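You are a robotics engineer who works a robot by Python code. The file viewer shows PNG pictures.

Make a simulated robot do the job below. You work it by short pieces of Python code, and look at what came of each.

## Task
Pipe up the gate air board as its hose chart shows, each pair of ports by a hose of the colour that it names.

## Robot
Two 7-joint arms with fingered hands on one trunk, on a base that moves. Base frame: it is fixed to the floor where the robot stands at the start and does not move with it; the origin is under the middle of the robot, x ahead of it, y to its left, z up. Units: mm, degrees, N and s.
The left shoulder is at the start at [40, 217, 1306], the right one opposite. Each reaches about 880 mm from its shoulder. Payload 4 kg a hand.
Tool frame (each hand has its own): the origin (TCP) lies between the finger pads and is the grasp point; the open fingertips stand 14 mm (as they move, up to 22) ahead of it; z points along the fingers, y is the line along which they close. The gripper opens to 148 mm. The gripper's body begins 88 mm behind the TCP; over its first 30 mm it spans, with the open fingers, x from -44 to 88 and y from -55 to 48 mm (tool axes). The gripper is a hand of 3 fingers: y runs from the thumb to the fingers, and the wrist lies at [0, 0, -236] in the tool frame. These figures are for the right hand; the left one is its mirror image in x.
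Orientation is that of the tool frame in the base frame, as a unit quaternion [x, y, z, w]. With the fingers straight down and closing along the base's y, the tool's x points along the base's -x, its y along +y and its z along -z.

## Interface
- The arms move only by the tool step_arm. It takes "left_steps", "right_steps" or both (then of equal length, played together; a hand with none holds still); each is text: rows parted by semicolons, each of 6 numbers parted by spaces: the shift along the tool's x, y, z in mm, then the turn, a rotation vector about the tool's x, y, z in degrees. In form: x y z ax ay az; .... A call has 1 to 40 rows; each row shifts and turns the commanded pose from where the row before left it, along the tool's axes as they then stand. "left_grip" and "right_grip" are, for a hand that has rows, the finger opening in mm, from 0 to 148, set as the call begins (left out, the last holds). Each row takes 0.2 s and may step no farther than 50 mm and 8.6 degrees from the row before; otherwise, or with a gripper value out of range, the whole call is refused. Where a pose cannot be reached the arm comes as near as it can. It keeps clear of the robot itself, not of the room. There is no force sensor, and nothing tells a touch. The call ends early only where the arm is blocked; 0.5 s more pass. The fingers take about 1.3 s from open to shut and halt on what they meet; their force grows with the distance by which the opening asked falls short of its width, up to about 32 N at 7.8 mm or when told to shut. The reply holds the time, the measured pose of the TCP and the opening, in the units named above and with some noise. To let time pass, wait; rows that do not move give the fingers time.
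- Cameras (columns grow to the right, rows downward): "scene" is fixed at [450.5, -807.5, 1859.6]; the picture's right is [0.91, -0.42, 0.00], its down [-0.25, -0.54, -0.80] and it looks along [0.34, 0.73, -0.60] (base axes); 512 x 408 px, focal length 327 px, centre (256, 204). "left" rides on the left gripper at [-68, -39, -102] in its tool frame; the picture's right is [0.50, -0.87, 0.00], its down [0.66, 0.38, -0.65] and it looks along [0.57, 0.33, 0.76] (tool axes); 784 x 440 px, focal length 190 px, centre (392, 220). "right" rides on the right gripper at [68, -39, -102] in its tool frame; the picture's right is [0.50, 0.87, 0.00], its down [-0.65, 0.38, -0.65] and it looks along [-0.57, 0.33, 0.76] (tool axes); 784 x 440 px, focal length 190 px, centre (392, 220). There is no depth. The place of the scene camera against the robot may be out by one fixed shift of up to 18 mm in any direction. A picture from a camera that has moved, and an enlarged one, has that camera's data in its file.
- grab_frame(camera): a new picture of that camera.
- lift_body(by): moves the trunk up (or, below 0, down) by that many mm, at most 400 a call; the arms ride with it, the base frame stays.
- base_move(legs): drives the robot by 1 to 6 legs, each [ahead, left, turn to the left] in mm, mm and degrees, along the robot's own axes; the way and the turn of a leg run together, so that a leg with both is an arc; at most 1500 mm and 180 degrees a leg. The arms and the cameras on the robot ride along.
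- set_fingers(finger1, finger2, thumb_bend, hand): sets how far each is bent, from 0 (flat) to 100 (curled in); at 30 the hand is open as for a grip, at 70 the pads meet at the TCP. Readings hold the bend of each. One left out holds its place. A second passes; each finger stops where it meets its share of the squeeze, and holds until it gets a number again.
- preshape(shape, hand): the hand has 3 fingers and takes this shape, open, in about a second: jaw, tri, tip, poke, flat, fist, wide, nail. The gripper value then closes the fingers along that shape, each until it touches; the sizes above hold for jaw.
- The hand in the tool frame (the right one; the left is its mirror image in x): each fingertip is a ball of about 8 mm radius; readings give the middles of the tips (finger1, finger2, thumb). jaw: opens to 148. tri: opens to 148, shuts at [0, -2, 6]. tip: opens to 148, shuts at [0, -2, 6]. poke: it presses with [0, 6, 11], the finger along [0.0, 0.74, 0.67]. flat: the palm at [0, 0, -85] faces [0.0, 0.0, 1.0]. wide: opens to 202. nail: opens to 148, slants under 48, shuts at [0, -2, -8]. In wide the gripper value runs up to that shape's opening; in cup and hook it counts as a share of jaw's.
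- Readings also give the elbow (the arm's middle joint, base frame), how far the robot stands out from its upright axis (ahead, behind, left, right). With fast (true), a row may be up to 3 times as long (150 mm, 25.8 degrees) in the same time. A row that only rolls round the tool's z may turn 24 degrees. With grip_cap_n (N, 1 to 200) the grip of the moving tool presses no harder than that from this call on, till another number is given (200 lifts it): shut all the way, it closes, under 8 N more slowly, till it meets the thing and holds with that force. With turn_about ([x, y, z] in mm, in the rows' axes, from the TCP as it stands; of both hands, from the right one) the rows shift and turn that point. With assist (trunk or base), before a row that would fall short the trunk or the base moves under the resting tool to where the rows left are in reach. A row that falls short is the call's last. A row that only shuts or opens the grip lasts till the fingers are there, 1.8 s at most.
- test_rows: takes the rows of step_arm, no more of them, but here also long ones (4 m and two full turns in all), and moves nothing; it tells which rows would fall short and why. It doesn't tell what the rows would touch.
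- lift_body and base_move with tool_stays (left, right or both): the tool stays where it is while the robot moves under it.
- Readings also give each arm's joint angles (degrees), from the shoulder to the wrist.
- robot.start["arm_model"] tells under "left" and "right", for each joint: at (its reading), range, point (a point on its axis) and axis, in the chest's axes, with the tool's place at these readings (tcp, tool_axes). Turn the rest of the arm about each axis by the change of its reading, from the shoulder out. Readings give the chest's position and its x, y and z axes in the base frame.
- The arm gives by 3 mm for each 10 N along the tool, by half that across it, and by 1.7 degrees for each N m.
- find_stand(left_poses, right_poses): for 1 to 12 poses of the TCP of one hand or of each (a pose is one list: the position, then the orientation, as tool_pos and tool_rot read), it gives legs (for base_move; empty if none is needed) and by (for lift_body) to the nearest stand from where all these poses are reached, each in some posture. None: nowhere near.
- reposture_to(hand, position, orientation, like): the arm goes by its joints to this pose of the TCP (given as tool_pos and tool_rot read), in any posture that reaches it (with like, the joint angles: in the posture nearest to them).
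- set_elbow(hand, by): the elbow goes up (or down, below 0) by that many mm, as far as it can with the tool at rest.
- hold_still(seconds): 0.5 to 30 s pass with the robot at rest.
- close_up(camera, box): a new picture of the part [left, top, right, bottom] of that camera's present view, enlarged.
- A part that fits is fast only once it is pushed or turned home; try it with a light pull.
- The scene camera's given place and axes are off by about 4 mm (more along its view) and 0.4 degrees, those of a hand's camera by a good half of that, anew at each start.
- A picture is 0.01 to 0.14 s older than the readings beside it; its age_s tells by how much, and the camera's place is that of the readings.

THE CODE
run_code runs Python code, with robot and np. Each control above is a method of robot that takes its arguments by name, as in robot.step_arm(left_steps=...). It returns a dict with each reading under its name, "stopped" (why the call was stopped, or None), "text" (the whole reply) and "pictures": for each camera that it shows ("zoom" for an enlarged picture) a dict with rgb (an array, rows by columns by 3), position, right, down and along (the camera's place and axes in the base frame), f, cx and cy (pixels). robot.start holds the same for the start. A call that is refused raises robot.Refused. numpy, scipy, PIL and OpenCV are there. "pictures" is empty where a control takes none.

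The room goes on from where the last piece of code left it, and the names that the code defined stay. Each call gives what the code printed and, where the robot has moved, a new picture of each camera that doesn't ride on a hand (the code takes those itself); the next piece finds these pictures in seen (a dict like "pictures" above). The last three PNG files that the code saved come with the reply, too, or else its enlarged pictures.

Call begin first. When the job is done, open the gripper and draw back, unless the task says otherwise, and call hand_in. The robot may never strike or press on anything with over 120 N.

Request:
begin()

```text
The code runs in /workdir/runs/start0.
time: 0.0
left_tool_pos: [504.6, 132.9, 986.2]
left_tool_rot: [0.0, 1.0, -0.001, 0.0]
left_finger_gap: 148.0
left_shape: jaw
left_bend: [30.0, 30.0, 30.0]
left_fingertips: [[-70.3, 40.9, 5.3], [71.4, 41.4, 6.0], [0.0, -82.3, 6.7]]
left_joint angles: [85.3, 30.2, -97.9, 97.4, -124.8, 96.3, -51.2]
left_elbow: [369.6, 370.2, 1273.2]
right_tool_pos: [424.0, -305.2, 987.2]
right_tool_rot: [0.0, 1.0, 0.0, -0.001]
right_finger_gap: 147.7
right_shape: jaw
right_bend: [30.0, 30.0, 30.0]
right_fingertips: [[72.1, 41.7, 6.1], [-71.3, 41.0, 5.9], [0.1, -81.9, 6.8]]
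right_joint angles: [61.6, 58.6, -68.1, 116.5, -142.3, 114.8, 106.5]
right_elbow: [234.9, -515.5, 1214.5]
trunk travel left (down, up): [-475.0, 31.0]
robot x, y, heading: [1.5, -0.8, 0.0]
stands out: [599.0, 276.0, 441.0, 589.0]
chest position: [5.5, -0.8, 1305.1]
chest axes: [[1.0, 0.0, -0.0045], [0.0, 1.0, 0.0008], [0.0045, -0.0008, 1.0]]
at 0 s; pictures: scene
```

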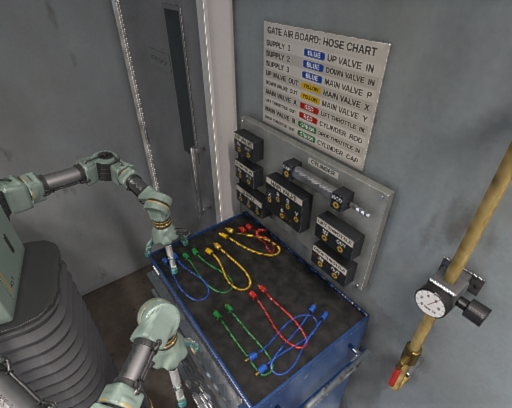

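```python
from PIL import Image
import cv2
def save(p,name,sc=1):
    im=Image.fromarray(np.asarray(p['rgb']).astype(np.uint8))
    if sc!=1: im=im.resize((int(im.width*sc),int(im.height*sc)),Image.LANCZOS)
    im.save(name)
r=robot.close_up(camera='scene',box=[250,10,400,180]); save(r['pictures']['zoom'],'a.png'); print(r['text'])
r=robot.close_up(camera='scene',box=[220,110,400,300]); save(r['pictures']['zoom'],'b.png')
r=robot.close_up(camera='scene',box=[140,200,380,408]); save(r['pictures']['zoom'],'c.png')
print({k:(v if k not in('rgb',) else v.shape) for k,v in r['pictures']['zoom'].items()})
print(robot.start['arm_model'])
print(robot.start.keys())
```

```text
2.40 times; it has an f, cx and cy of its own
{'position': array([ 450.5, -807.5, 1859.6]), 'right': array([ 0.9081, -0.4188,  0.    ]), 'down': array([-0.25  , -0.5419, -0.8024]), 'along': array([ 0.3361,  0.7286, -0.5968]), 'f': 642.1, 'cx': 248.2, 'cy': 7.8, 'age_s': 0.055, 'rgb': (408, 512, 3)}
{'left': {'at': [85.31, 30.18, -97.87, 97.43, -124.77, 96.3, -51.16], 'range': [[-66.0, 170.0], [-23.0, 147.0], [-147.0, 147.0], [2.0, 144.0], [-164.0, 164.0], [-164.0, 164.0], [-172.0, 172.0]], 'point': [[34.2, 147.5, 0.9], [34.2, 217.7, 0.8], [128.6, 272.7, -6.6], [363.6, 375.5, -29.0], [424.1, 305.9, -46.3], [494.0, 133.2, -77.3], [494.4, 133.1, -132.3]], 'axis': [[0.0, -1.0, 0.0008], [0.0773, 0.0008, 0.997], [-0.8619, -0.5026, 0.0673], [-0.1452, 0.1175, -0.9824], [-0.3703, 0.9143, 0.1641], [0.5391, 0.675, 0.5038], [-0.0078, 0.001, 1.0]], 'slides': [False, False, False, False, False, False, False], 'tcp': [495.8, 132.9, -312.9], 'tool_axes': [[-1.0, -0.0001, -0.0078], [-0.0001, 1.0, -0.001], [0.0078, -0.001, -1.0]]}, 'right': {'at': [61.59, 58.65, -68.05, 116.52, -142.27, 114.83, 106.53], 'range': [[-66.0, 170.0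], [-23.0, 147.0], [-147.0, 147.0], [2.0, 144.0], [-164.0, 164.0], [-164.0, 164.0], [-172.0, 172.0]], 'point': [[34.2, -145.3, 1.1], [34.2, -215.5, 1.2], [84.4, -309.1, -25.7], [228.0, -512.9, -89.6], [303.4, -457.1, -90.6], [412.6, -303.5, -77.5], [413.0, -303.5, -132.5]], 'axis': [[0.0, -1.0, 0.0008], [-0.4718, -0.0007, -0.8817], [0.4587, -0.8542, -0.2448], [0.1562, -0.1936, 0.9686], [0.5778, 0.8132, 0.0694], [-0.2425, 0.8302, -0.502], [0.0078, 0.0001, -1.0]], 'slides': [False, False, False, False, False, False, False], 'tcp': [414.4, -303.5, -313.2], 'tool_axes': [[-1.0, -0.0001, -0.0078], [-0.0001, 1.0, 0.0001], [0.0078, 0.0001, -1.0]]}}
dict_keys(['stopped', 'text', 'time', 'left_tool_pos', 'left_tool_rot', 'left_finger_gap', 'left_shape', 'left_bend', 'left_fingertips', 'left_joint angles', 'left_elbow', 'right_tool_pos', 'right_tool_rot', 'right_finger_gap', 'right_shape', 'right_bend', 'right_fingertips', 'right_joint angles', 'right_elbow', 'trunk travel left (down, up)', 'robot x, y, heading', 'stands out', 'chest position', 'chest axes', 'pictures', 'arm_model'])
at 0 s; pictures: a.png, b.png, c.png
```

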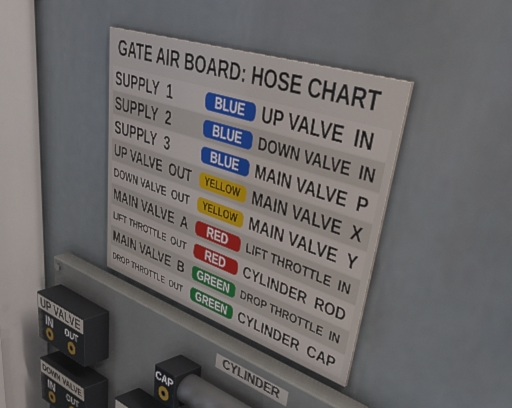

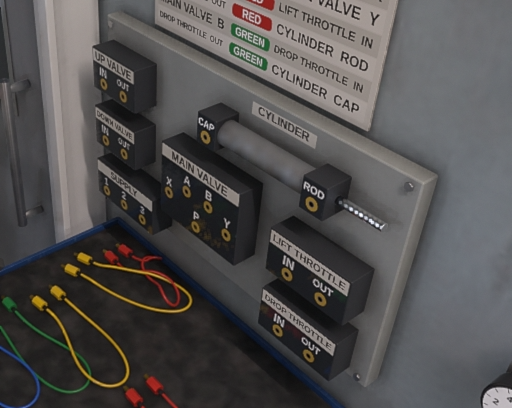

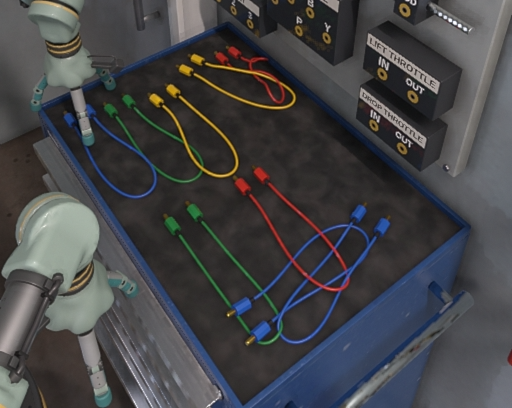

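```python
r=robot.grab_frame(camera='left'); save(r['pictures']['left'],'a.png',1.5); L0=r['pictures']['left']
r=robot.grab_frame(camera='right'); save(r['pictures']['right'],'b.png',1.5); R0=r['pictures']['right']
r=robot.close_up(camera='scene',box=[255,30,395,165]); save(r['pictures']['zoom'],'c.png',2)
for p in (L0,R0): print({k:(v if k not in('rgb',) else v.shape) for k,v in p.items()})
```

```text
{'position': array([ 571.2,   92.6, 1089.8]), 'right': array([-5.004e-01, -8.658e-01, -1.000e-04]), 'down': array([-0.6541,  0.378 ,  0.6552]), 'along': array([-0.5672,  0.3279, -0.7555]), 'f': 190.4, 'cx': 392.0, 'cy': 220.0, 'age_s': 0.022, 'rgb': (440, 784, 3)}
{'position': array([ 355. , -344.2, 1087.7]), 'right': array([-0.4997,  0.8662,  0.0024]), 'down': array([0.6563, 0.3769, 0.6536]), 'along': array([ 0.5653,  0.3281, -0.7568]), 'f': 190.4, 'cx': 392.0, 'cy': 220.0, 'age_s': 0.044, 'rgb': (440, 784, 3)}
at 0 s; pictures: a.png, b.png, c.png
```

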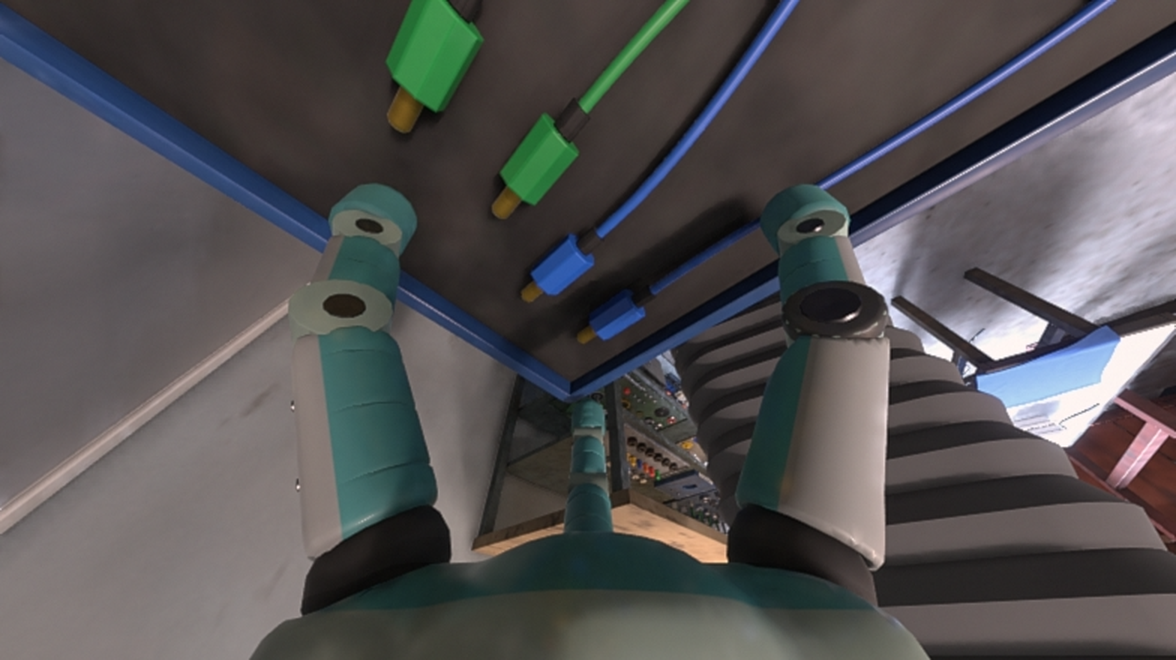

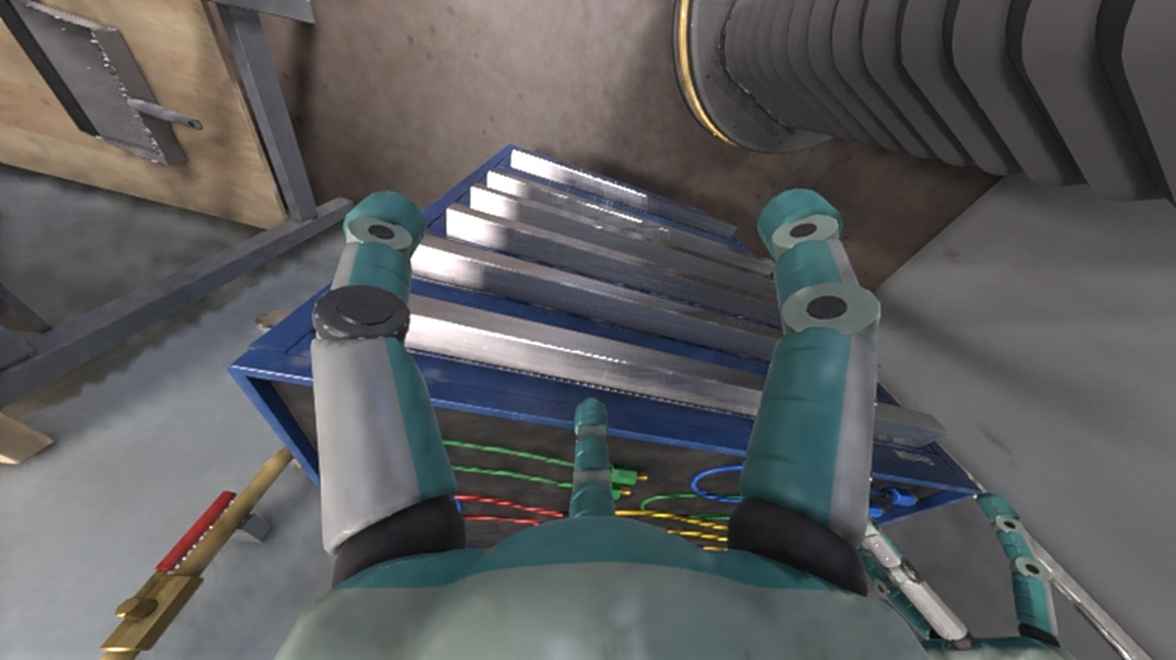

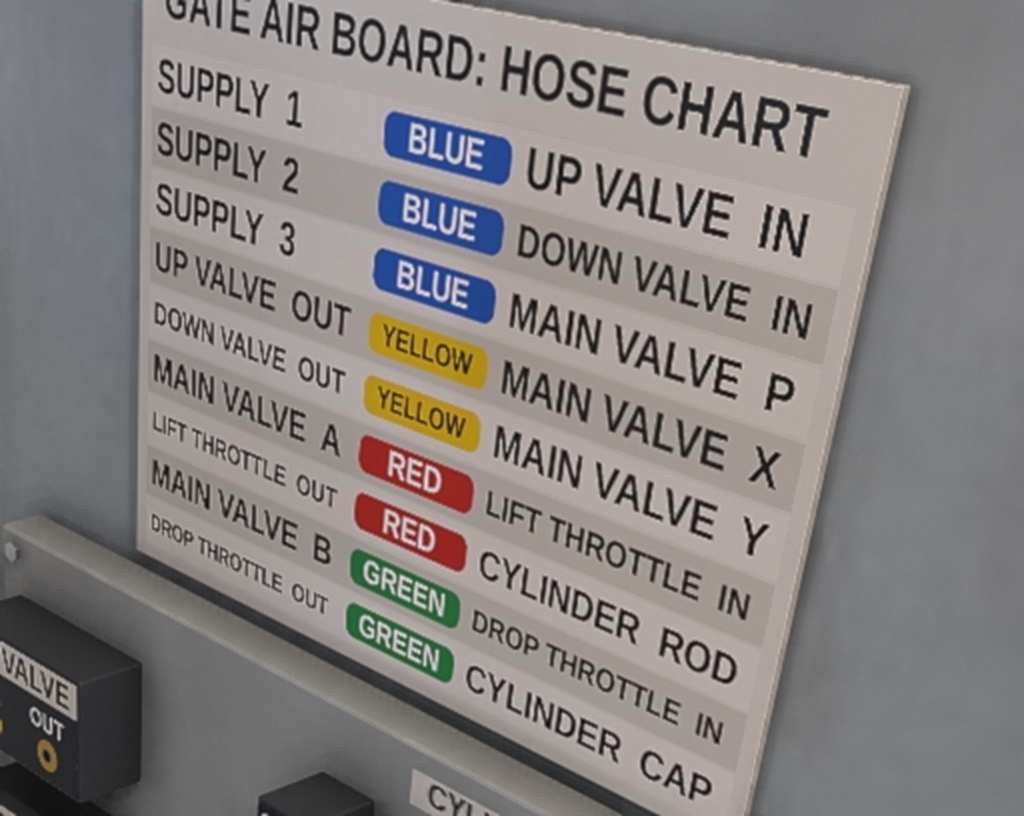

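```python
from scipy.spatial.transform import Rotation as Rot
np.set_printoptions(precision=2,suppress=True,linewidth=160)
def unit(v): v=np.asarray(v,float); return v/np.linalg.norm(v)
def ray(p,u,v):
    return np.asarray(p['position'],float),unit(np.asarray(p['along'])+(u-p['cx'])/p['f']*np.asarray(p['right'])+(v-p['cy'])/p['f']*np.asarray(p['down']))
def proj(p,X):
    d=np.asarray(X,float)-p['position']; z=d@p['along']
    return np.stack([p['cx']+p['f']*(d@p['right'])/z,p['cy']+p['f']*(d@p['down'])/z],-1)
def tri(rays):
    A=np.zeros((3,3));b=np.zeros(3)
    for o,d in rays:
        M=np.eye(3)-np.outer(d,d);A+=M;b+=M@o
    X=np.linalg.solve(A,b)
    return X,np.array([np.linalg.norm(np.cross(X-o,d)) for o,d in rays])
def onplane(r,ax,val):
    o,d=r; return o+d*(val-o[ax])/d[ax]
Z=robot.close_up(camera='scene',box=[140,200,380,408])['pictures']['zoom']
for a,b in [((617,316),(70,118)),((539,161),(112,110)),((434,55),(130,101)),((572,392),(41,112))]:
    print(tri([ray(L0,a[0]/1.5,a[1]/1.5),ray(Z,*b)]))
r=robot.close_up(camera='left',box=[230,0,450,240]); save(r['pictures']['zoom'],'a.png',1.5)
r=robot.close_up(camera='scene',box=[225,125,325,235]); save(r['pictures']['zoom'],'b.png',2);S1=r['pictures']['zoom']
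r=robot.close_up(camera='scene',box=[275,155,385,295]); save(r['pictures']['zoom'],'c.png',2);S2=r['pictures']['zoom']
```

```text
(array([494.09, 117.09, 970.26]), array([12., 12.]))
(array([570.53, 121.23, 944.15]), array([11.78, 11.78]))
(array([618.12, 145.63, 922.37]), array([6.6, 6.6]))
(array([450.7 , 165.56, 967.95]), array([15.03, 15.03]))
at 0 s; pictures: a.png, b.png, c.png
```

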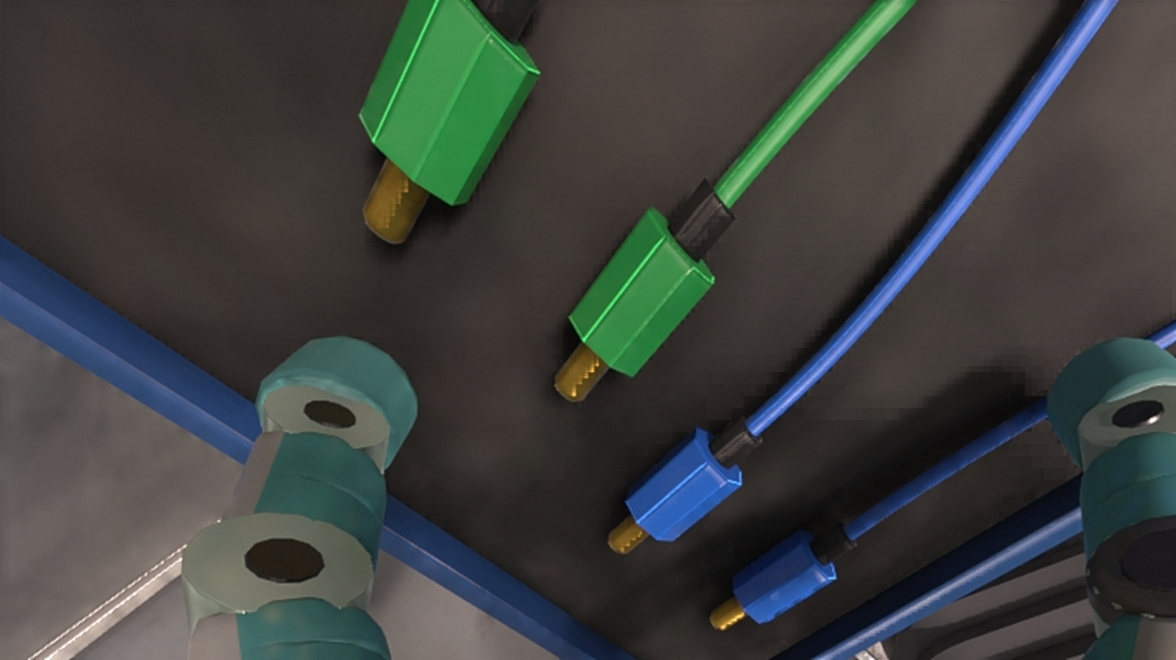

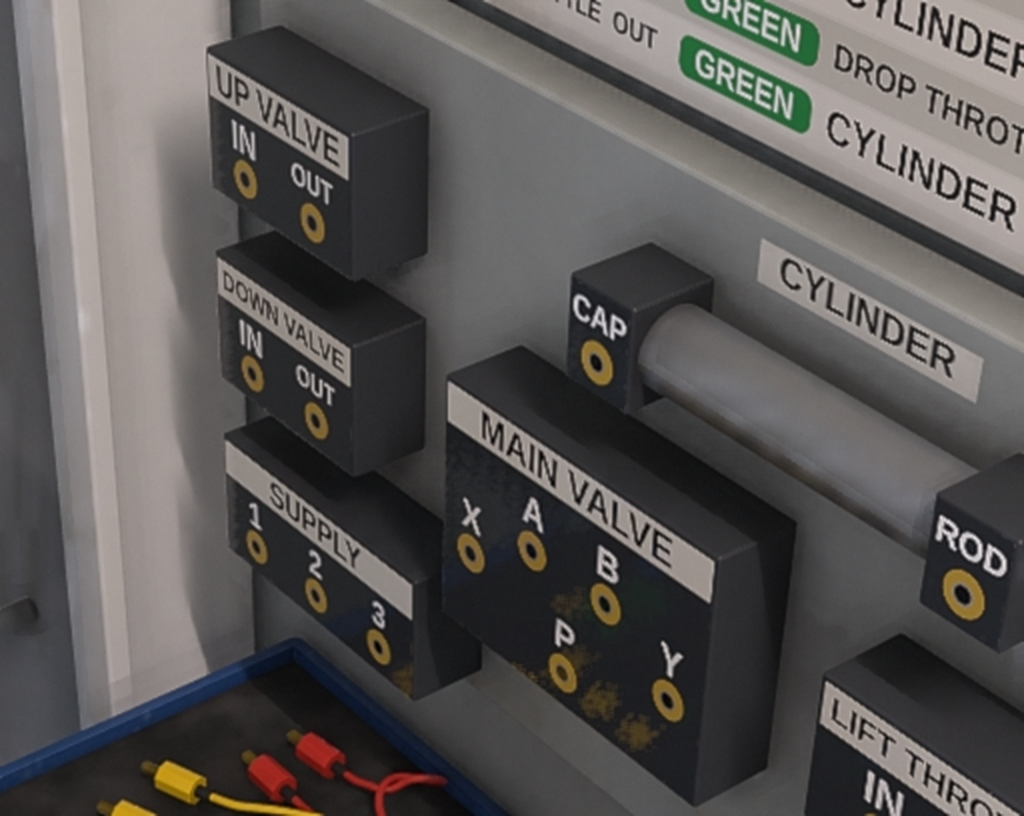

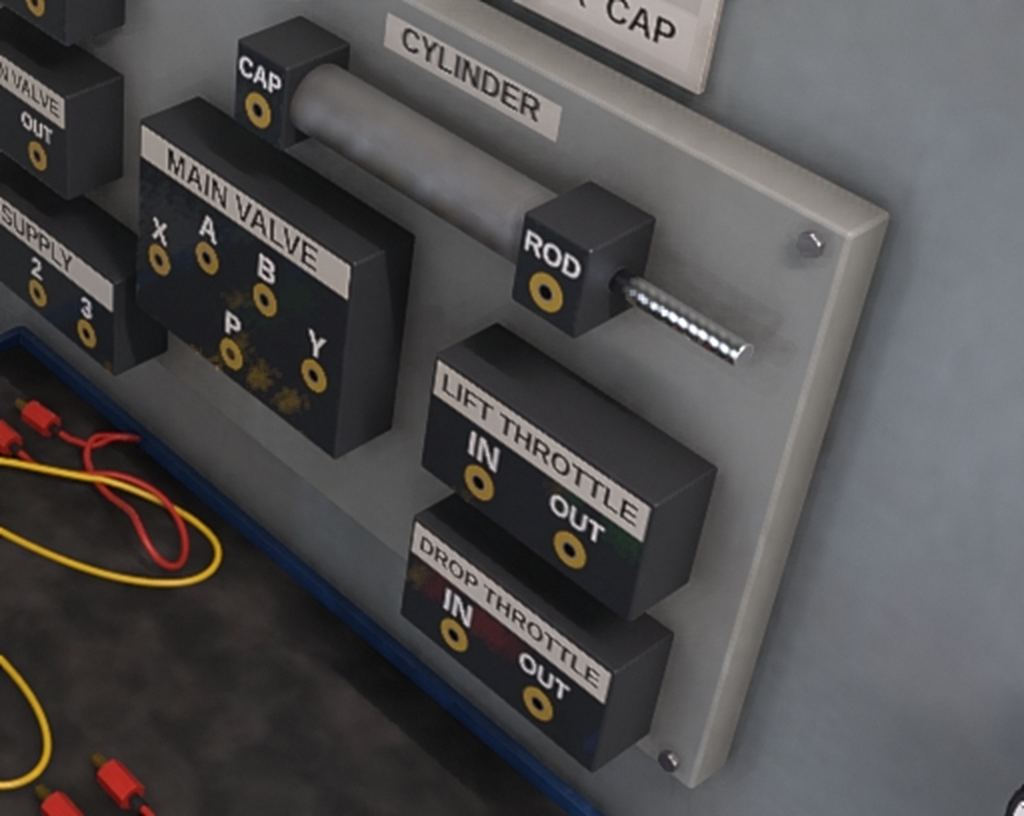

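```python
S=dict(robot.start)
def upd(r):
    for k,v in r.items():
        if k not in('pictures','text','stopped'): S[k]=v
    return r
def pose(h): return np.array(S[h+'_tool_pos'],float),Rot.from_quat(S[h+'_tool_rot']).as_matrix()
CMD={h:pose(h) for h in('left','right')}
def mkrows(p0,R0,p1,R1,step=40,ang=7.5,n=None):
    rv=Rot.from_matrix(R0.T@R1).as_rotvec()
    if n is None: n=max(1,int(np.ceil(np.linalg.norm(p1-p0)/step-1e-6)),int(np.ceil(np.degrees(np.linalg.norm(rv))/ang-1e-6)))
    rows=[]
    for i in range(n):
        Ri=R0@Rot.from_rotvec(rv*i/n).as_matrix()
        rows.append(np.r_[Ri.T@(p1-p0)/n,np.degrees(rv)/n])
    return rows
def rtxt(rows): return '; '.join(' '.join('%.3f'%x for x in r) for r in rows)
def perr(h):
    p,R=pose(h);pc,Rc=CMD[h]
    return p-pc,np.degrees(Rot.from_matrix(R@Rc.T).as_rotvec())
def go(h,p=None,R=None,grip=None,step=40,ang=7.5,quiet=False,**kw):
    p0,R0=CMD[h]
    p=p0.copy() if p is None else np.array(p,float); R=R0.copy() if R is None else np.array(R)
    rows=mkrows(p0,R0,p,R,step,ang)
    for i in range(0,len(rows),40):
        a={h+'_steps':rtxt(rows[i:i+40])}
        if grip is not None: a[h+'_grip']=grip
        r=upd(robot.step_arm(**a,**kw))
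        if r['stopped']: break
    CMD[h]=(p,R)
    e=perr(h)
    if r['stopped']:
        print('STOPPED',r['stopped']); CMD[h]=pose(h)
    if not quiet or r['stopped']: print(h,'at',pose(h)[0],'err',e[0],e[1],'gap',S[h+'_finger_gap'])
    return r
def pic(c): return robot.grab_frame(camera=c)['pictures'][c]
def zoom(c,box): return robot.close_up(camera=c,box=[int(round(b)) for b in box])['pictures']['zoom']
r=go('left',CMD['left'][0]+[0,0,120]); print(r['text']); print(r['pictures'].keys())
r=go('right',CMD['right'][0]+[0,0,120])
L1=pic('left'); save(L1,'a.png',1.5)
```

```text
left at [ 505.2  133.  1107.8] err [0.6 0.1 1.6] [0.11 0.   0.  ] gap 148.0
time: 2.0
left_tool_pos: [505.2, 133.0, 1107.8]
left_tool_rot: [0.0, 1.0, 0.0, 0.0]
left_finger_gap: 148.0
left_shape: jaw
left_bend: [30.0, 30.0, 30.0]
left_fingertips: [[-70.3, 40.9, 5.3], [71.4, 41.4, 6.0], [0.0, -82.3, 6.7]]
left_joint angles: [98.8, 30.9, -95.6, 99.1, -116.6, 106.4, -56.1]
left_elbow: [365.4, 378.9, 1353.4]
right_tool_pos: [423.6, -305.2, 986.9]
right_tool_rot: [0.0, 1.0, 0.001, -0.001]
right_finger_gap: 147.7
right_shape: jaw
right_bend: [30.0, 30.0, 30.0]
right_fingertips: [[72.1, 41.7, 6.1], [-71.3, 41.0, 5.9], [0.1, -81.9, 6.8]]
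right_joint angles: [61.5, 58.7, -68.0, 116.5, -142.2, 114.8, 106.5]
right_elbow: [234.9, -515.5, 1214.5]
left joints allow a turn about the tool's z of: [120.0, -260.0]
trunk travel left (down, up): [-475.0, 31.0]
robot x, y, heading: [1.5, -0.8, 0.0]
stands out: [599.0, 276.0, 444.0, 589.0]
chest position: [5.5, -0.8, 1305.1]
chest axes: [[1.0, 0.0, -0.0045], [0.0, 1.0, 0.0008], [0.0045, -0.0008, 1.0]]
dict_keys([])
right at [ 422.1 -305.2 1105.6] err [-1.9  0.  -1.6] [0. 0. 0.] gap 147.7
at 3 s; pictures: scene, a.png
```

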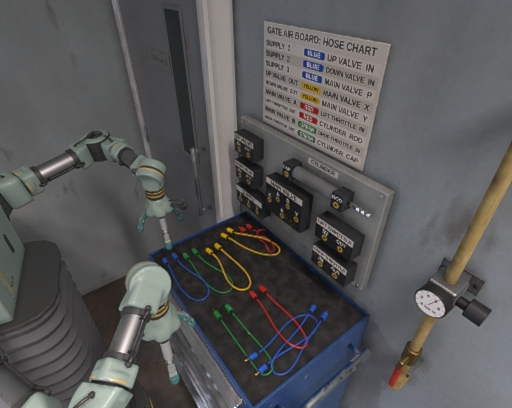

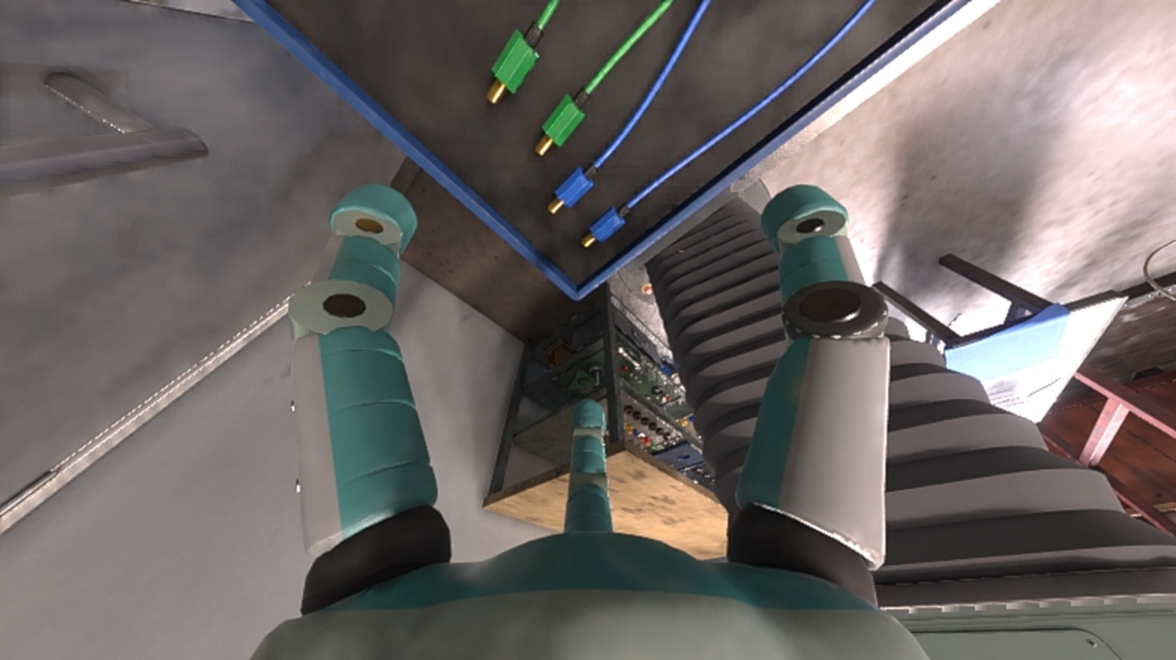

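```python
for a,b in [((617,316),(606,225)),((561,267),(573,187)),((539,161),(563,119)),((434,55),(514,59)),((572,394),(577,294))]:
    print(tri([ray(L0,a[0]/1.5,a[1]/1.5),ray(L1,b[0]/1.5,b[1]/1.5)]))
ims=[]
for sh in ['jaw','tri','tip','nail']:
    upd(robot.preshape(shape=sh,hand='right'))
    for g in (60,40,20,0):
        r=go('right',grip=g,quiet=True)
        print(sh,g,S['right_finger_gap'],S['right_bend'],S['right_fingertips'])
        if g==20:
            ims.append(pic('right')['rgb'])
Image.fromarray(np.vstack([np.hstack(ims[:2]),np.hstack(ims[2:])]).astype(np.uint8)).save('a.png')
```

```text
(array([487.27, 125.08, 976.64]), array([0.71, 0.71]))
(array([525.48, 133.  , 979.45]), array([0.51, 0.51]))
(array([562.9 , 117.01, 980.7 ]), array([0.75, 0.75]))
(array([601.23, 128.77, 970.57]), array([1.68, 1.68]))
(array([439.15, 182.34, 972.21]), array([0.79, 0.79]))
jaw 60 60.6 [54.0, 54.0, 53.0] [[31.7, 19.1, 6.6], [-33.0, 19.1, 5.6], [-0.3, -38.0, 6.3]]
jaw 40 38.9 [63.0, 63.0, 60.0] [[20.2, 11.4, 3.5], [-20.2, 11.4, 4.0], [0.2, -24.4, 4.7]]
jaw 20 19.8 [66.0, 66.0, 65.0] [[13.4, 8.7, 4.7], [-15.8, 8.6, 5.3], [0.4, -18.3, 6.1]]
jaw 0 0.1 [71.0, 70.0, 70.0] [[4.9, 4.8, 5.1], [-5.2, 3.5, 6.9], [-0.1, -4.8, 5.8]]
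tri 60 60.6 [54.0, 54.0, 53.0] [[32.0, 18.7, 5.4], [-32.0, 18.7, 6.3], [-0.2, -38.8, 5.9]]
tri 40 38.6 [60.0, 60.0, 59.0] [[22.7, 12.9, 5.7], [-23.4, 13.2, 6.7], [0.4, -27.4, 6.3]]
tri 20 20.5 [66.0, 66.0, 64.0] [[14.3, 7.2, 4.4], [-14.0, 8.0, 4.7], [0.4, -17.2, 5.1]]
tri 0 0.0 [71.0, 71.0, 70.0] [[4.9, 3.1, 5.9], [-4.4, 3.3, 6.3], [0.6, -5.3, 5.2]]
tip 60 59.3 [55.0, 54.0, 54.0] [[32.1, 18.5, 5.3], [-32.1, 18.6, 6.0], [-0.2, -37.5, 6.2]]
tip 40 39.7 [60.0, 60.0, 59.0] [[24.1, 14.0, 6.4], [-22.4, 12.8, 5.0], [-0.1, -27.5, 5.6]]
tip 20 18.7 [67.0, 67.0, 65.0] [[12.9, 6.3, 4.8], [-13.3, 7.0, 5.4], [0.0, -16.1, 5.3]]
tip 0 0.1 [71.0, 71.0, 70.0] [[5.0, 2.6, 6.7], [-4.7, 3.6, 5.6], [-0.2, -6.2, 4.7]]
nail 60 59.0 [58.0, 58.0, 49.0] [[29.7, 16.9, -2.4], [-29.9, 17.4, -1.2], [-0.5, -36.5, 1.1]]
nail 40 38.9 [64.0, 64.0, 52.0] [[23.0, 12.5, -7.0], [-23.6, 12.6, -7.5], [0.5, -29.4, -7.4]]
nail 20 19.2 [71.0, 71.0, 58.0] [[15.2, 8.9, -7.3], [-15.7, 8.7, -7.8], [0.3, -18.0, -7.9]]
nail 0 0.0 [75.0, 75.0, 82.0] [[5.8, 3.8, -7.9], [-4.5, 4.3, -7.1], [0.5, -5.0, -8.1]]
at 34 s; pictures: scene, a.png
```

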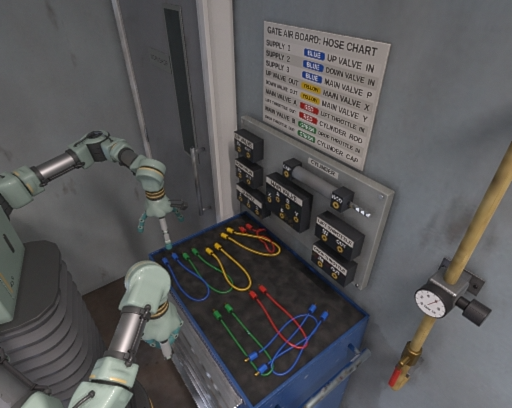

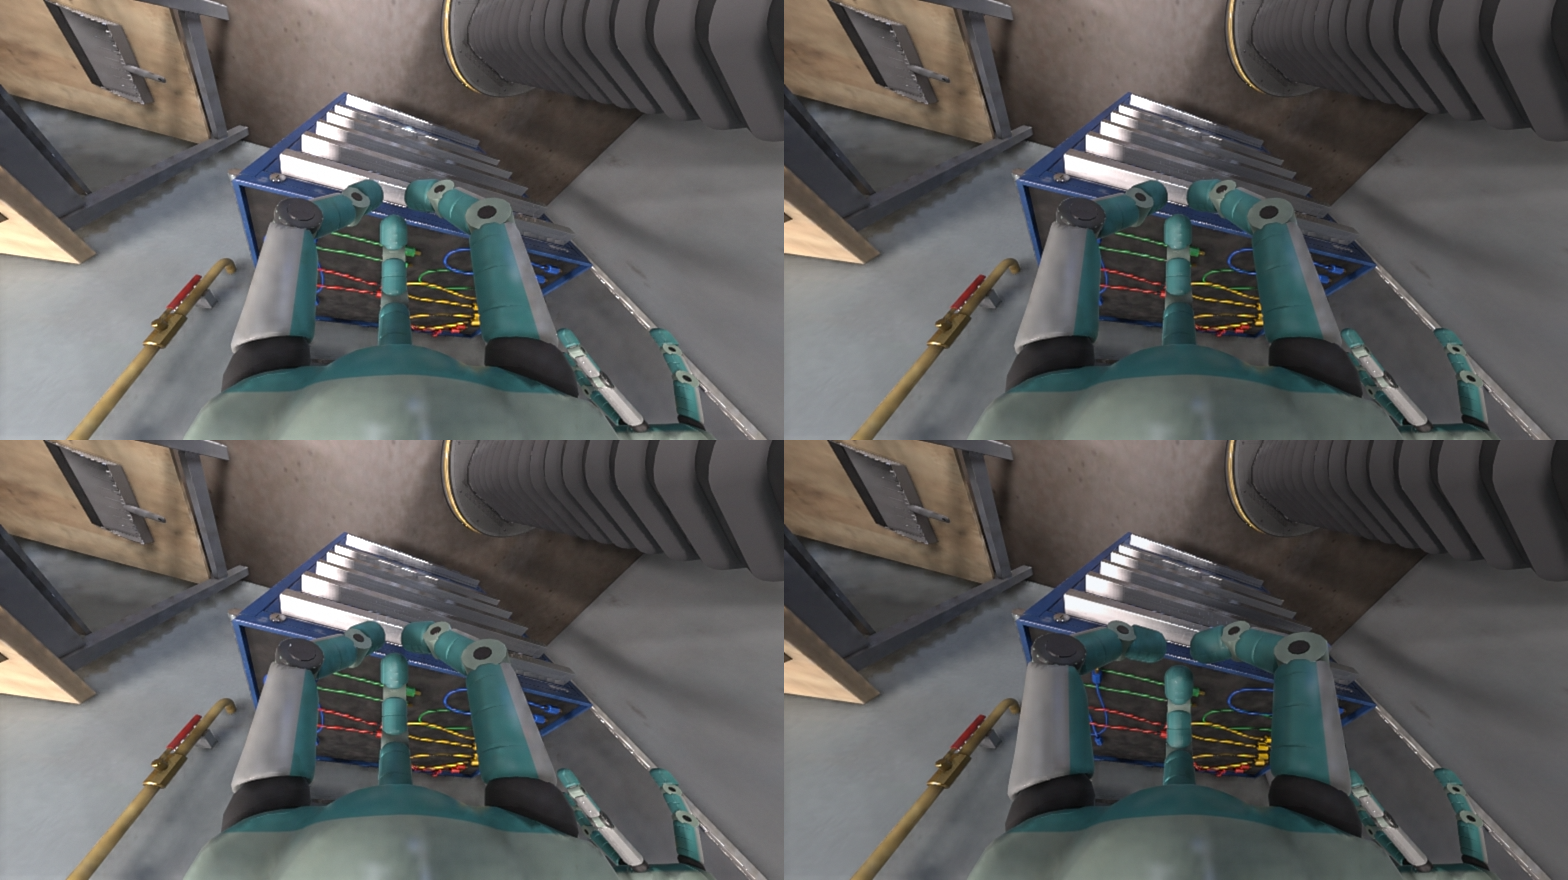

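```python
upd(robot.preshape(shape='jaw',hand='right'))
def Rt(yaw,pitch,roll=0):
    y_,p_=np.radians([yaw,pitch])
    z=np.array([np.cos(p_)*np.cos(y_),np.cos(p_)*np.sin(y_),-np.sin(p_)])
    y=np.array([-np.sin(p_)*np.cos(y_),-np.sin(p_)*np.sin(y_),-np.cos(p_)])
    return np.column_stack([np.cross(y,z),y,z])@Rot.from_euler('z',roll,degrees=True).as_matrix()
def test(h,*wps):
    p0,R0=CMD[h];rows=[]
    for p,R in wps:
        p=np.array(p,float);rows+=mkrows(p0,R0,p,R,n=1);p0,R0=p,R
    r=robot.test_rows(**{h+'_steps':rtxt(rows)});return r['text']
SC=seen['scene']
for uv in [(246,211),(148,257),(368,316),(255,412)]: print(onplane(ray(SC,*uv),2,972))
print(test('left',([600,130,1200],Rt(0,35))))
print(test('right',([600,-300,1200],Rt(0,35))))
print(test('left',([600,130,1200],Rt(0,35)),([850,100,1050],Rt(0,35))))
print(test('right',([600,-300,1200],Rt(0,35)),([850,-400,1050],Rt(0,35))))
```

```text
[888.58 247.58 972.  ]
[445.7  144.02 972.  ]
[1022.23 -400.06  972.  ]
[ 590.47 -498.2   972.  ]
every row is in reach
left fingertips at the last pose, as now bent (base frame): [[580.0, 200.0, 1165.0], [580.0, 58.0, 1165.0], [651.0, 129.0, 1265.0]]
every row is in reach
right fingertips at the last pose, as now bent (base frame): [[580.0, -369.0, 1165.0], [580.0, -229.0, 1164.0], [649.0, -299.0, 1264.0]]
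every row is in reach
left fingertips at the last pose, as now bent (base frame): [[830.0, 170.0, 1015.0], [830.0, 28.0, 1015.0], [901.0, 99.0, 1115.0]]
right hand would fall short: row 2 (row 2: the arm is stretched; short by 6.0 mm and 0.0 degrees; the last pose is in reach with the trunk moved by -50.0 mm; with assist the robot looks for a place from which the rows are in reach)
right fingertips at the last pose, as now bent (base frame): [[830.0, -469.0, 1015.0], [831.0, -329.0, 1015.0], [899.0, -399.0, 1115.0]]
at 35 s; pictures: scene
```

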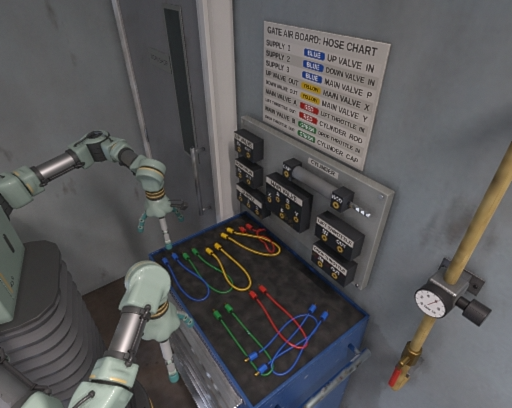

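```python
print(test('left',([600,60,1250],Rt(10,15,60))))
print(test('right',([640,-300,1250],Rt(15,15,-60))))
go('left',[600,60,1250],Rt(10,15,60)); go('right',[640,-300,1250],Rt(15,15,-60))
L2=pic('left');R2=pic('right');save(L2,'a.png',2);save(R2,'b.png',2)
print(S['left_joint angles'],S['right_joint angles'])
```

```text
every row is in reach
left fingertips at the last pose, as now bent (base frame): [[603.0, 131.0, 1290.0], [584.0, 56.0, 1171.0], [627.0, -8.0, 1290.0]]
right hand would fall short: row 1 (row 1: joint 3, 5 at its end (1 is at the shoulder); short by 93.0 mm and 62.0 degrees; another posture of the arm reaches the last pose; with assist the robot looks for a place from which the rows are in reach)
right fingertips at the last pose, as now bent (base frame): [[671.0, -362.0, 1289.0], [624.0, -303.0, 1171.0], [635.0, -227.0, 1289.0]]
left at [ 598.9   59.5 1250.3] err [-1.1 -0.5  0.3] [ 0.11 -0.02  0.2 ] gap 148.0
right at [ 558.7 -300.6 1200.1] err [-81.3  -0.6 -49.9] [ 35.02  14.93 -49.49] gap 147.3
[133.3, -2.7, -139.8, 119.5, -163.6, 94.2, 58.0] [135.0, 36.9, -147.0, 131.6, -164.3, 85.8, 77.9]
at 42 s; pictures: scene, a.png, b.png
```

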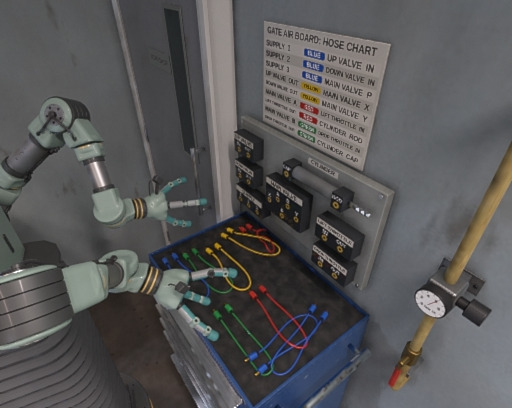

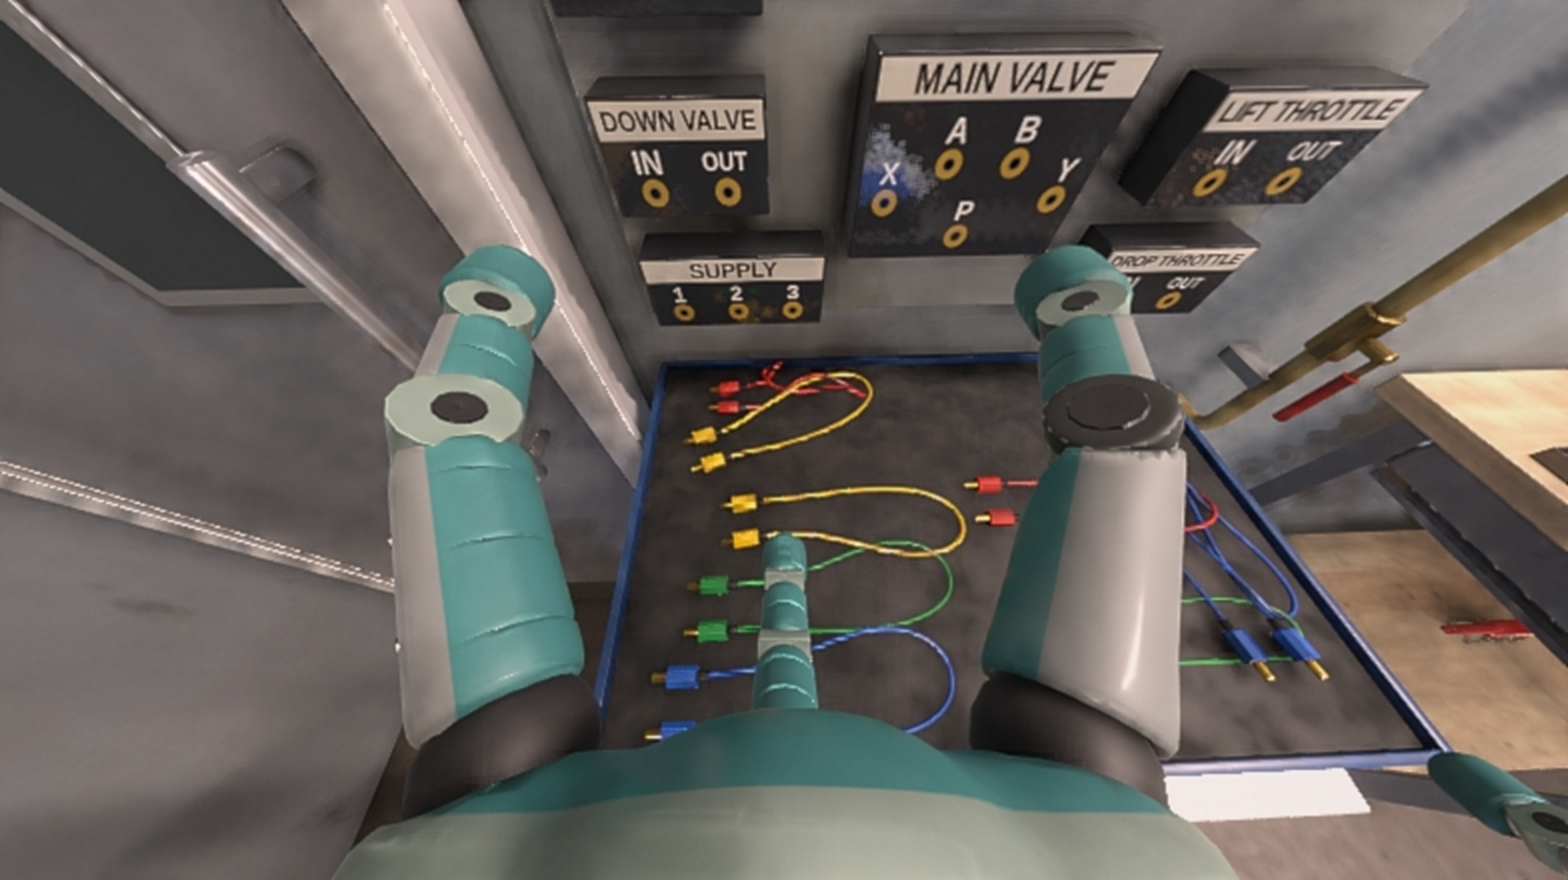

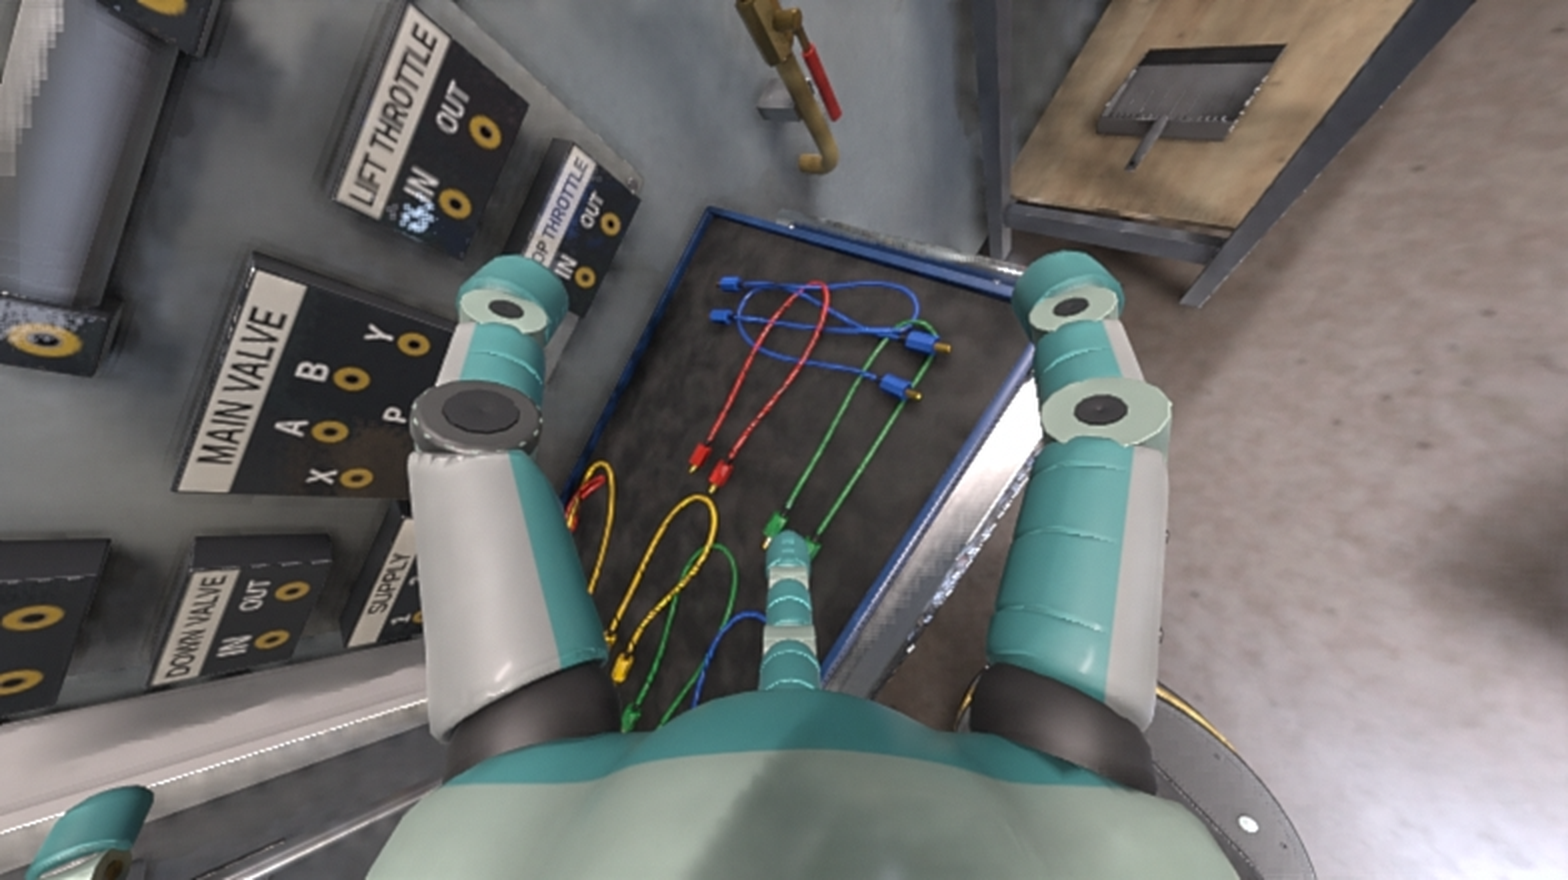

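```python
CMD['right']=pose('right')
pp={'DI':((655,193),(270,640)),'DO':((728,192),(292,591)),'X':((884,203),(356,478)),'A':((949,163),(330,432)),'B':((1015,162),(351,379)),'Y':((1050,199),(414,344)),'LI':((1210,183),(455,203)),'LO':((1283,181),(485,132)),'TO':((1168,300),(611,224)),
'r1':((988,485),(701,457)),'r2':((1002,518),(721,473)),'b1':((1243,644),(896,386)),'b2':((1295,644),(922,343)),'y':((746,539),(622,667))}
T={}
for k,(a,b) in pp.items():
    X,e=tri([ray(L2,a[0]/2,a[1]/2),ray(R2,b[0]/2,b[1]/2)]);T[k]=X;print(k,X,e)
P=np.array([T[k] for k in ['DI','DO','X','A','B','Y','LI','LO','TO']])
c=P.mean(0);u,s,vt=np.linalg.svd(P-c);print(vt[2],s,np.degrees(np.arctan2(vt[2][1],vt[2][0])))
```

```text
DI [ 824.66  203.98 1213.16] [2.54 2.54]
DO [ 836.27  147.83 1212.93] [2.73 2.73]
X [ 860.84   24.85 1203.98] [2.37 2.37]
A [ 869.19  -17.32 1230.62] [3.23 3.23]
B [ 879.28  -66.27 1231.04] [2.93 2.93]
Y [ 889.53 -108.02 1204.48] [2.58 2.58]
LI [ 913.02 -227.24 1215.51] [2.21 2.21]
LO [ 925.35 -284.63 1215.9 ] [2.35 2.35]
TO [ 926.56 -285.43 1105.87] [2.22 2.22]
r1 [ 755.13 -144.45  969.67] [1.64 1.64]
r2 [ 717.09 -154.15  970.9 ] [0.89 0.89]
b1 [ 631.54 -347.11  972.19] [0.27 0.27]
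b2 [ 639.25 -389.04  975.3 ] [0.24 0.24]
y [649.49 109.98 963.13] [0.43 0.43]
[-0.98 -0.2  -0.01] [515.65  96.89   1.31] -168.36655287131893
at 42 s; pictures: none, as the robot has not moved
```

```python
AM=robot.start['arm_model']
def rodr(a,t):
    K=np.array([[0,-a[2],a[1]],[a[2],0,-a[0]],[-a[1],a[0],0]]);return np.eye(3)+np.sin(t)*K+(1-np.cos(t))*K@K
KM={h:dict(at=np.array(AM[h]['at']),rng=np.array(AM[h]['range']),pt=np.array(AM[h]['point']),ax=np.array([unit(a) for a in AM[h]['axis']]),tcp=np.array(AM[h]['tcp']),R=np.array(AM[h]['tool_axes']).T) for h in AM}
def fk(h,q,full=False):
    m=KM[h];R=np.eye(3);t=np.zeros(3);P=[];A=[]
    for i in range(7):
        P.append(R@m['pt'][i]+t);A.append(R@m['ax'][i])
        Ri=rodr(m['ax'][i],np.radians(q[i]-m['at'][i]))
        t=t+R@(m['pt'][i]-Ri@m['pt'][i]);R=R@Ri
    p=R@m['tcp']+t;Rr=R@m['R']
    return (p,Rr,np.array(P),np.array(A)) if full else (p,Rr)
def chest(): return np.array(S['chest position']),np.array(S['chest axes']).T
def ik(h,p,R,q0,ch=None,it=60,null=0.0):
    c,C=chest() if ch is None else ch
    p=C.T@(np.asarray(p)-c);R=C.T@R;q=np.array(q0,float);rng=KM[h]['rng'];mid=rng.mean(1);hw=(rng[:,1]-rng[:,0])/2
    for k in range(it):
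        pp,RR,P,A=fk(h,q,True)
        e=np.r_[(p-pp)/300,Rot.from_matrix(R@RR.T).as_rotvec()]
        J=np.vstack([np.cross(A,pp-P).T/300,A.T])
        if np.linalg.norm(e)<1e-3 and (null==0 or k>25): break
        Ji=J.T@np.linalg.inv(J@J.T+0.003*np.eye(6))
        dq=Ji@e
        if null and k<25: dq+=(np.eye(7)-Ji@J)@(-null*((q-mid)/hw)**5)
        dq*=min(1,0.4/(np.abs(dq).max()+1e-9))
        q=np.clip(q+np.degrees(dq),rng[:,0],rng[:,1])
    return q,np.linalg.norm(e),(np.minimum(q-rng[:,0],rng[:,1]-q)).min()
def iks(h,p,R,n=20,ch=None,seed=0):
    rs=np.random.RandomState(seed);rng=KM[h]['rng'];out=[]
    for i in range(n):
        q,e,m=ik(h,p,R,rng[:,0]+(rng[:,1]-rng[:,0])*(0.15+0.7*rs.rand(7)),ch,null=0.5)
        if e<3e-3 and not any(np.abs(q-o[0]).max()<15 for o in out): out.append((q,m))
    return sorted(out,key=lambda o:-o[1])
def elbow(h,q,ch=None):
    c,C=chest() if ch is None else ch
    return c+C@fk(h,q,True)[2][3]
for h in KM:
    c,C=chest();p,R=fk(h,S[h+'_joint angles']);print(c+C@p,pose(h)[0],np.abs(C@R-pose(h)[1]).max())
ch0=(np.array([0,0,1305.]),np.eye(3))
for name,p,R in [('ins low',[740,-100,1105],Rt(0,33)),('ins mid',[740,-100,1215],Rt(0,33)),('ins hi',[740,-100,1350],Rt(0,33)),('ins left',[740,100,1215],Rt(0,33)),('pick90',[520,0,970],Rt(90,33)),('pick90b',[520,200,970],Rt(90,33)),('pick0',[600,-200,970],Rt(0,33)),('pick45',[600,-100,970],Rt(45,33)),('vert',[550,-100,970],Rt(0,90))]:
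    print(name)
    for q,m in iks('right',p,R,ch=ch0)[:4]: print('  ',q.round(),round(m),elbow('right',q,ch0).round())
```

```text
[ 592.55   60.03 1254.51] [ 598.9   58.8 1250.5] 0.0043055965379383
[ 553.57 -299.62 1202.87] [ 558.7 -300.6 1200.1] 0.004283638740030793
ins low
   [ 74.  21. -77.  82.  46. -79. -90.] 44 [ 373. -322. 1218.]
   [  63.   17.  -57.   82.   40.  -86. -102.] 40 [ 360. -298. 1160.]
   [ 46.  -8. -11.  83. 144.  88. -14.] 15 [ 317. -159. 1080.]
   [  97.   19. -116.   83. -161.   62.   78.] 3 [ 387. -308. 1336.]
ins mid
   [ 99.  22. -98.  84.  65. -75. -83.] 45 [ 380. -327. 1357.]
   [ 88.  22. -79.  84.  61. -85. -90.] 45 [ 384. -326. 1299.]
   [  73.   16.  -54.   84.   53.  -98. -102.] 39 [ 382. -294. 1222.]
   [ 108.   20. -114.   84. -148.   65.   68.] 16 [ 373. -314. 1404.]
ins hi
   [103.  19. -80.  75.  77. -89. -97.] 42 [ 378. -309. 1392.]
   [  89.   13.  -51.   75.   66. -106. -104.] 36 [ 395. -276. 1319.]
   [ 119.   18. -110.   75. -130.   68.   50.] 34 [ 349. -302. 1472.]
   [ 76. -12.  -4.  75. 131. 117. -32.] 11 [ 388. -139. 1249.]
ins left
   [ 90.  -8. -81.  55.  58. -86. -87.] 15 [ 391. -133. 1310.]
   [ 106.  -11. -116.   55. -137.   67.   66.] 12 [ 378. -120. 1392.]
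   [ 70. -22. -30.  55. 140.  93.  10.] 1 [ 357.  -66. 1217.]
pick90
   [ 64.  33. -86.  82. -69.  48. -82.] 56 [ 327. -387. 1168.]
   [  48.   28.  -55.   82. -100.   70.  -80.] 51 [ 295. -363. 1095.]
   [  72.   32. -100.   82.  -51.   40.  -90.] 47 [ 343. -385. 1205.]
   [ 55.  31. -70.  82. 126. -59. 132.] 38 [ 310. -379. 1129.]
pick90b
   [ 69.   6. -95.  67. -68.  35. -67.] 29 [ 376. -225. 1175.]
   [ 63.   6. -82.  67. 117. -44. 139.] 29 [ 362. -224. 1143.]
   [ 57.   5. -71.  67. -99.  53. -64.] 28 [ 348. -217. 1117.]
   [  79.    4. -114.   67.  -30.   25.  -86.] 27 [ 391. -212. 1223.]
pick0
   [  27.   30.  -39.  110.   25.  -81. -109.] 34 [ 203. -383. 1028.]
   [ 43.  41. -66. 110.  26. -80. -86.] 34 [ 247. -432. 1101.]
   [ 16.   7. -10. 110. 155.  81. -10.] 9 [ 163. -257.  966.]
   [ 30.  33. -44. 110. 158.  81.  29.] 6 [ 211. -396. 1041.]
pick45
   [  77.   42. -110.   97.   18.  -17. -106.] 37 [ 315. -438. 1231.]
   [  81.   40. -118.   97.    2.  -17.  -87.] 29 [ 324. -432. 1249.]
   [  38.   36.  -48.   97. -139.   48.  -16.] 25 [ 241. -412. 1077.]
   [  89.   36. -132.   97.  145.   20.  120.] 15 [ 343. -412. 1285.]
vert
   [  77.   21.  -87.   79.  111. -104.  -90.] 44 [ 378. -318. 1230.]
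   [  86.   20. -103.   79. -117.   89.   33.] 43 [ 386. -314. 1278.]
   [  77.   21.  -88.   79. -133.  104.   25.] 31 [ 378. -319. 1232.]
   [ 52.   8. -37.  79. 146. 160. -32.] 4 [ 336. -246. 1101.]
at 42 s; pictures: none, as the robot has not moved
```

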